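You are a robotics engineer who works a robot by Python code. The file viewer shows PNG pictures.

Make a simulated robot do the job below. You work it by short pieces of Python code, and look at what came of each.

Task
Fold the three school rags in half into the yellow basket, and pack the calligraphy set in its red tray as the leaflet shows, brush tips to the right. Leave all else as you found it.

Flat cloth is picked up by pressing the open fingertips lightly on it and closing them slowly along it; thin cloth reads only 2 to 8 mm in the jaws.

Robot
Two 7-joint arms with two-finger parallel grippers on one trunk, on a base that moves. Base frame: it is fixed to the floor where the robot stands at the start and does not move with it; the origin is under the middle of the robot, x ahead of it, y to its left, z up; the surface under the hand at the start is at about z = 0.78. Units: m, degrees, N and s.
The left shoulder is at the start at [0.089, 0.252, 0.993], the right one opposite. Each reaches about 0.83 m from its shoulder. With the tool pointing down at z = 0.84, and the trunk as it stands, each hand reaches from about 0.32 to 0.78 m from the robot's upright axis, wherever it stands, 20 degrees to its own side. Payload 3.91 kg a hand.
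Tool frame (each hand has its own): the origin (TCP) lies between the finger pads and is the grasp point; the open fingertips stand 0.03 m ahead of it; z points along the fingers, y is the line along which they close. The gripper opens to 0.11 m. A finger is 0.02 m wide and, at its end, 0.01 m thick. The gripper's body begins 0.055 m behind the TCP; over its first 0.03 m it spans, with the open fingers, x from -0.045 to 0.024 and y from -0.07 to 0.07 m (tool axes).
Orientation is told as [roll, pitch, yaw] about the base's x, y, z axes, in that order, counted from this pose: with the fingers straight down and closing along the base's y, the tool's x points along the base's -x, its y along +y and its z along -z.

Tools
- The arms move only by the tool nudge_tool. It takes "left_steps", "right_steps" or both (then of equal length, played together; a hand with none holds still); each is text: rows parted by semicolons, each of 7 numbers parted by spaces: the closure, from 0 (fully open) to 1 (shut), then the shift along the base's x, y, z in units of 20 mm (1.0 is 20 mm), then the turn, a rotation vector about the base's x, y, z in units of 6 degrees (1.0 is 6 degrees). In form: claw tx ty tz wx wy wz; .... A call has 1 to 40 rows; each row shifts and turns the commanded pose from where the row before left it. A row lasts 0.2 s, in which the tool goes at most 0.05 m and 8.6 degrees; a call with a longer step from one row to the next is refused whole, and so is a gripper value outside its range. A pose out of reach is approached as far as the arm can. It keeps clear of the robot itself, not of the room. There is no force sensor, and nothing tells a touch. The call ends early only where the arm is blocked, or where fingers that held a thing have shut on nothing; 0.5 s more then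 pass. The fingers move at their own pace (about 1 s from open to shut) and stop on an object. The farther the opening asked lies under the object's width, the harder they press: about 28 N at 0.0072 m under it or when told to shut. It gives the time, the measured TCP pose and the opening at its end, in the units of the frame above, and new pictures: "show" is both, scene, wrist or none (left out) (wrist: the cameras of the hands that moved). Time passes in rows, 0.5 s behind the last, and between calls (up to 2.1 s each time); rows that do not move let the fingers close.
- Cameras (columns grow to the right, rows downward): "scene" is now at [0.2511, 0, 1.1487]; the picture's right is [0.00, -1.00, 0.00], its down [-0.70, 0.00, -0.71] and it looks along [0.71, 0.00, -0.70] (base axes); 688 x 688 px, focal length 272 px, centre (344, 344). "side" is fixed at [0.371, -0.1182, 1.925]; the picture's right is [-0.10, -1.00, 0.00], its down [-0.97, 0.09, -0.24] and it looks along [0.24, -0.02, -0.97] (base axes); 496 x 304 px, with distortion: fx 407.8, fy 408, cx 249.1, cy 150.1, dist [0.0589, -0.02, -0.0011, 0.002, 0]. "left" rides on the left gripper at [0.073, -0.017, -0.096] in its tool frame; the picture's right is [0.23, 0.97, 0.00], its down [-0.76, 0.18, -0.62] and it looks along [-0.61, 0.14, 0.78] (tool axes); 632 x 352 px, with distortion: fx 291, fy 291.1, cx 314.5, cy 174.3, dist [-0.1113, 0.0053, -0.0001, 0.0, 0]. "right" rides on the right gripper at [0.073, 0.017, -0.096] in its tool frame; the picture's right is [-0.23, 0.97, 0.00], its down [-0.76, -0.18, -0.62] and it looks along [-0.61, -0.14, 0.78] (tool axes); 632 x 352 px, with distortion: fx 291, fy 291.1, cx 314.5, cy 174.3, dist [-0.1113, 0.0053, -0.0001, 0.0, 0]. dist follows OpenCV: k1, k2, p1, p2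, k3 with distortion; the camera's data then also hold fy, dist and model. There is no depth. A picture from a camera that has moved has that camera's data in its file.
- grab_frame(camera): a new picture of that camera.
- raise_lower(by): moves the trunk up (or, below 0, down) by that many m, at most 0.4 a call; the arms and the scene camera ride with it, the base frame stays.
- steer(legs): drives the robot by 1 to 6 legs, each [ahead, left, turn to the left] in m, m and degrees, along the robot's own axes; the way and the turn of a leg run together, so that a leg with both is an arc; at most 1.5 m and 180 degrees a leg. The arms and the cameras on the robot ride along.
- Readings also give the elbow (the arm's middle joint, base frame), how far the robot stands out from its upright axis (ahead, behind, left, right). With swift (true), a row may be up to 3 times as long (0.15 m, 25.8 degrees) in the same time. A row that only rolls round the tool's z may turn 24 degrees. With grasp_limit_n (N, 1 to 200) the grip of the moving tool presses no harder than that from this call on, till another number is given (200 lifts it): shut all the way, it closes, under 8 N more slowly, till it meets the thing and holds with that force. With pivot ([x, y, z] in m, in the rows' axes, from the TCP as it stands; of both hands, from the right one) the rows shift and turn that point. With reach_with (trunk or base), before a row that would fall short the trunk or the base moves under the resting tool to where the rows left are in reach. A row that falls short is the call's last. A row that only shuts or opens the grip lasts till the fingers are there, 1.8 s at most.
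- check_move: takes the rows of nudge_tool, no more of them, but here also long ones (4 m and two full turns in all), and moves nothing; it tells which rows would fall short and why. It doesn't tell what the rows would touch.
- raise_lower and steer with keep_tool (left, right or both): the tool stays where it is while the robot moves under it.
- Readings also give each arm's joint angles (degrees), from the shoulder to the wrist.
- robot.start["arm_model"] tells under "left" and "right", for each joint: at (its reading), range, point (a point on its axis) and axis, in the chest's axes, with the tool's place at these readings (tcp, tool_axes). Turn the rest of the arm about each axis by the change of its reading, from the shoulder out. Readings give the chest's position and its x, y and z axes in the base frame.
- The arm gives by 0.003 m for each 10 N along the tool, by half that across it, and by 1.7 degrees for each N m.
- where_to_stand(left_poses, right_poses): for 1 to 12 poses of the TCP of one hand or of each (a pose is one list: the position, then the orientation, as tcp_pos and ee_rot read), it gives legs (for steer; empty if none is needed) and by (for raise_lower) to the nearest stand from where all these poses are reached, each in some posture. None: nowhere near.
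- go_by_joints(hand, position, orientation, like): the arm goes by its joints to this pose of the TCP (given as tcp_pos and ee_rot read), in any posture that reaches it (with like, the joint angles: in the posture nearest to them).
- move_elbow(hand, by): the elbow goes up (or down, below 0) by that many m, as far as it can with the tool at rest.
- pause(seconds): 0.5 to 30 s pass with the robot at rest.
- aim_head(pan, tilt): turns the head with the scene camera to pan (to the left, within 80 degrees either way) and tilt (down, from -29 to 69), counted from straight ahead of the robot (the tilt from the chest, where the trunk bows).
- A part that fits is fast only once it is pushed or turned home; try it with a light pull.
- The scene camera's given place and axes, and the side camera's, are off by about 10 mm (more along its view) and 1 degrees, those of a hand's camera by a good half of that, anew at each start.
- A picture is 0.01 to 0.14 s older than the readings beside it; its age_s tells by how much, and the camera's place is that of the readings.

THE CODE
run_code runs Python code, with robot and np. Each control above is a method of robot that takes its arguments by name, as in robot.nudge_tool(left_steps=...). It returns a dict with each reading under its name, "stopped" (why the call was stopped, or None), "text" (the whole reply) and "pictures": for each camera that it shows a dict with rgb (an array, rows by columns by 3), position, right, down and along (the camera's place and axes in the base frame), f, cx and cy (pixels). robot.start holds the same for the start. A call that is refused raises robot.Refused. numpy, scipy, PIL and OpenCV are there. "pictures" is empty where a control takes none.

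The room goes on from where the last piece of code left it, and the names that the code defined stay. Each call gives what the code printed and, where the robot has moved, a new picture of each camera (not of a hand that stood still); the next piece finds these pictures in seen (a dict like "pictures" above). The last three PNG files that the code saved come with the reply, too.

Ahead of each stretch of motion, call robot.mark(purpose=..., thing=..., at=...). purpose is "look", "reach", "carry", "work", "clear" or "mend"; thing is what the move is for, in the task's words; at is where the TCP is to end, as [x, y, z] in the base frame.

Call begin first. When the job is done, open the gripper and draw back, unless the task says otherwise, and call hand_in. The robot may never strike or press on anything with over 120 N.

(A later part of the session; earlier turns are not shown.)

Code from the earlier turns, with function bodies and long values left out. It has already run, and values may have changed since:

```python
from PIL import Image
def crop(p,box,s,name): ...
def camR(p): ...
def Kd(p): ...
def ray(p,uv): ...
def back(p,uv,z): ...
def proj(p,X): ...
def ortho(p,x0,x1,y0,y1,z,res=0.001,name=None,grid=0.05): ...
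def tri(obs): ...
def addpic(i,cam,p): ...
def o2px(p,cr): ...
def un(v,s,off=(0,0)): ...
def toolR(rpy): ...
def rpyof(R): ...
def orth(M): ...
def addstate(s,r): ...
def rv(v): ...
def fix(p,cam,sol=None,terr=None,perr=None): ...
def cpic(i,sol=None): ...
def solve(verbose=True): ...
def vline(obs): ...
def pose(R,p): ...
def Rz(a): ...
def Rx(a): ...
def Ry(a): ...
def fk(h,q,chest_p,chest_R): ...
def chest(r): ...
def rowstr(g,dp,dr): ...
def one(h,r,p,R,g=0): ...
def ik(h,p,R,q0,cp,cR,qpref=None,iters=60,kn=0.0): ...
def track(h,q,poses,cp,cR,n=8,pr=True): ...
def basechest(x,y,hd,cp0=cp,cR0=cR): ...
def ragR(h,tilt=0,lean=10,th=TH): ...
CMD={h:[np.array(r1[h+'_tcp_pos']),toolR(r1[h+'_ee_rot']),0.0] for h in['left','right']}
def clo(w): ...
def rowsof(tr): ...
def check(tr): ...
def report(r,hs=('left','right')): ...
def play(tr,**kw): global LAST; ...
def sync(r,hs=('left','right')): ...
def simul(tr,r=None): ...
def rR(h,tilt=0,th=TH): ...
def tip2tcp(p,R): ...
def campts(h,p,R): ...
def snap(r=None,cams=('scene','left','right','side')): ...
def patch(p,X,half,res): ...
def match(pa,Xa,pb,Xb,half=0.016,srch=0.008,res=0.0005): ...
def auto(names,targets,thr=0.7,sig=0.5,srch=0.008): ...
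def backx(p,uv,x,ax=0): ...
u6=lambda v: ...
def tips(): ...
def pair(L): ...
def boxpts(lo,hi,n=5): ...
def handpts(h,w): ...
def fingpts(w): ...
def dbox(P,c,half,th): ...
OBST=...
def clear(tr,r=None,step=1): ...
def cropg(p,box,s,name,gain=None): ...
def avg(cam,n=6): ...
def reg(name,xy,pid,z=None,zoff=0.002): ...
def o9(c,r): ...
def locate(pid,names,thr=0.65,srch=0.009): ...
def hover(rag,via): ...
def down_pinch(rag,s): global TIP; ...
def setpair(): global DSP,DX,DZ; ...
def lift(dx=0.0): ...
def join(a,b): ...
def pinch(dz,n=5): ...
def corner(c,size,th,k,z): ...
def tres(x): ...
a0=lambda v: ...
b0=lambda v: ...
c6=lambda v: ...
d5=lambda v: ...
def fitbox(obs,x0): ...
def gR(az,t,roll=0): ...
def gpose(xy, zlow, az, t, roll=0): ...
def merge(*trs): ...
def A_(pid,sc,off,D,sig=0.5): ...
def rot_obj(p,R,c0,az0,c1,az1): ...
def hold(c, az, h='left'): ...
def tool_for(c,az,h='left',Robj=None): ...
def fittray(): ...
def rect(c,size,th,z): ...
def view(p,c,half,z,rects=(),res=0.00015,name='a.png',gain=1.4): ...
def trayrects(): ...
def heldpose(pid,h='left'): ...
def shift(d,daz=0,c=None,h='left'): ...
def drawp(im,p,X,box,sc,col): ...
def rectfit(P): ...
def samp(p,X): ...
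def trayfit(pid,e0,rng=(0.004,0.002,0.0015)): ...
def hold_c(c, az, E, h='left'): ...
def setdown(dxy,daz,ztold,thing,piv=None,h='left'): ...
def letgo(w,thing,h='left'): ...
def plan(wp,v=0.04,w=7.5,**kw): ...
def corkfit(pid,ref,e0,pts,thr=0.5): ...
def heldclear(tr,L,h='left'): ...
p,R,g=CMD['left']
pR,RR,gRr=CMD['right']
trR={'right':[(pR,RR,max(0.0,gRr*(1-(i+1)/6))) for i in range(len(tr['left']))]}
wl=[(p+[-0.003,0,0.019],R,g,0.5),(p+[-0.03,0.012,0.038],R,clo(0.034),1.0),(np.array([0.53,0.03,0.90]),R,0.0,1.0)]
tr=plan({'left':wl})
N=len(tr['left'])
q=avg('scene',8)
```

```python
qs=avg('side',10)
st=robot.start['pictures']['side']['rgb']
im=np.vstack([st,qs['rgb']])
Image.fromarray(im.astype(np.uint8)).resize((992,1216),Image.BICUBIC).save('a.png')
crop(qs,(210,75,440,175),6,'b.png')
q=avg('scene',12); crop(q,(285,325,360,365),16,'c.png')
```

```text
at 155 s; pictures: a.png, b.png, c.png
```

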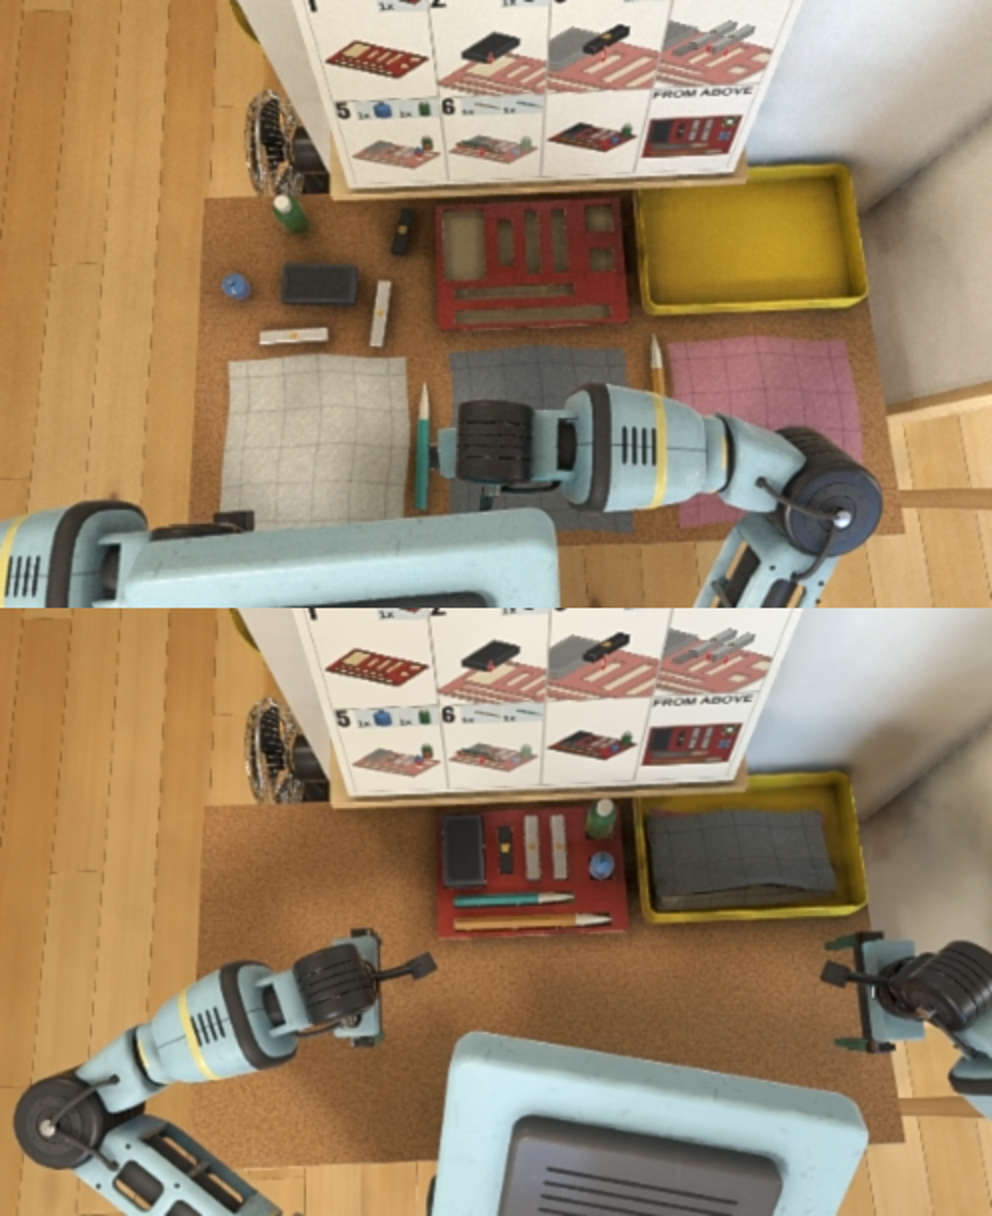

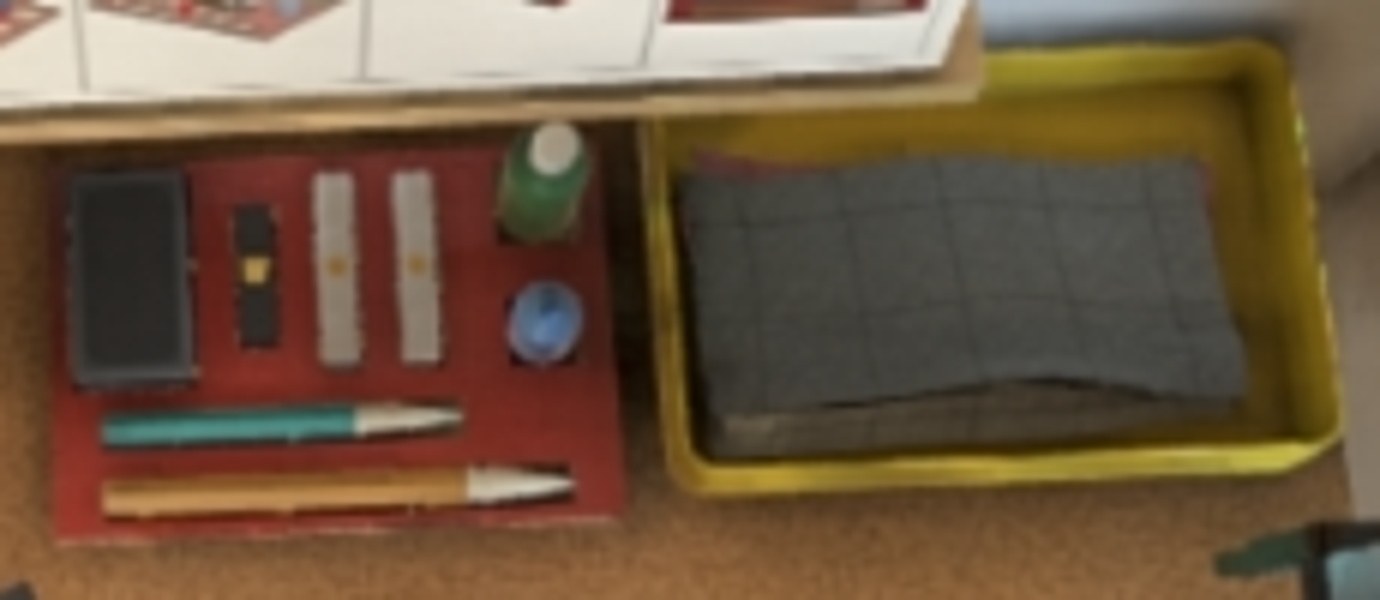

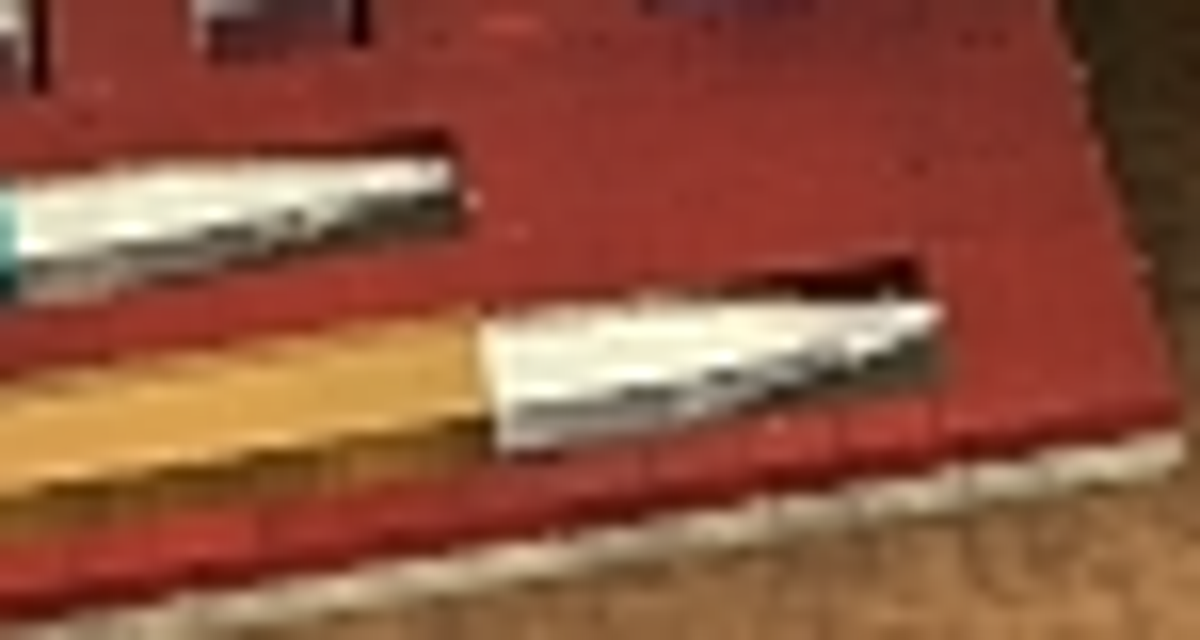

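Request:
hand_in()

```text
Handed in.
```

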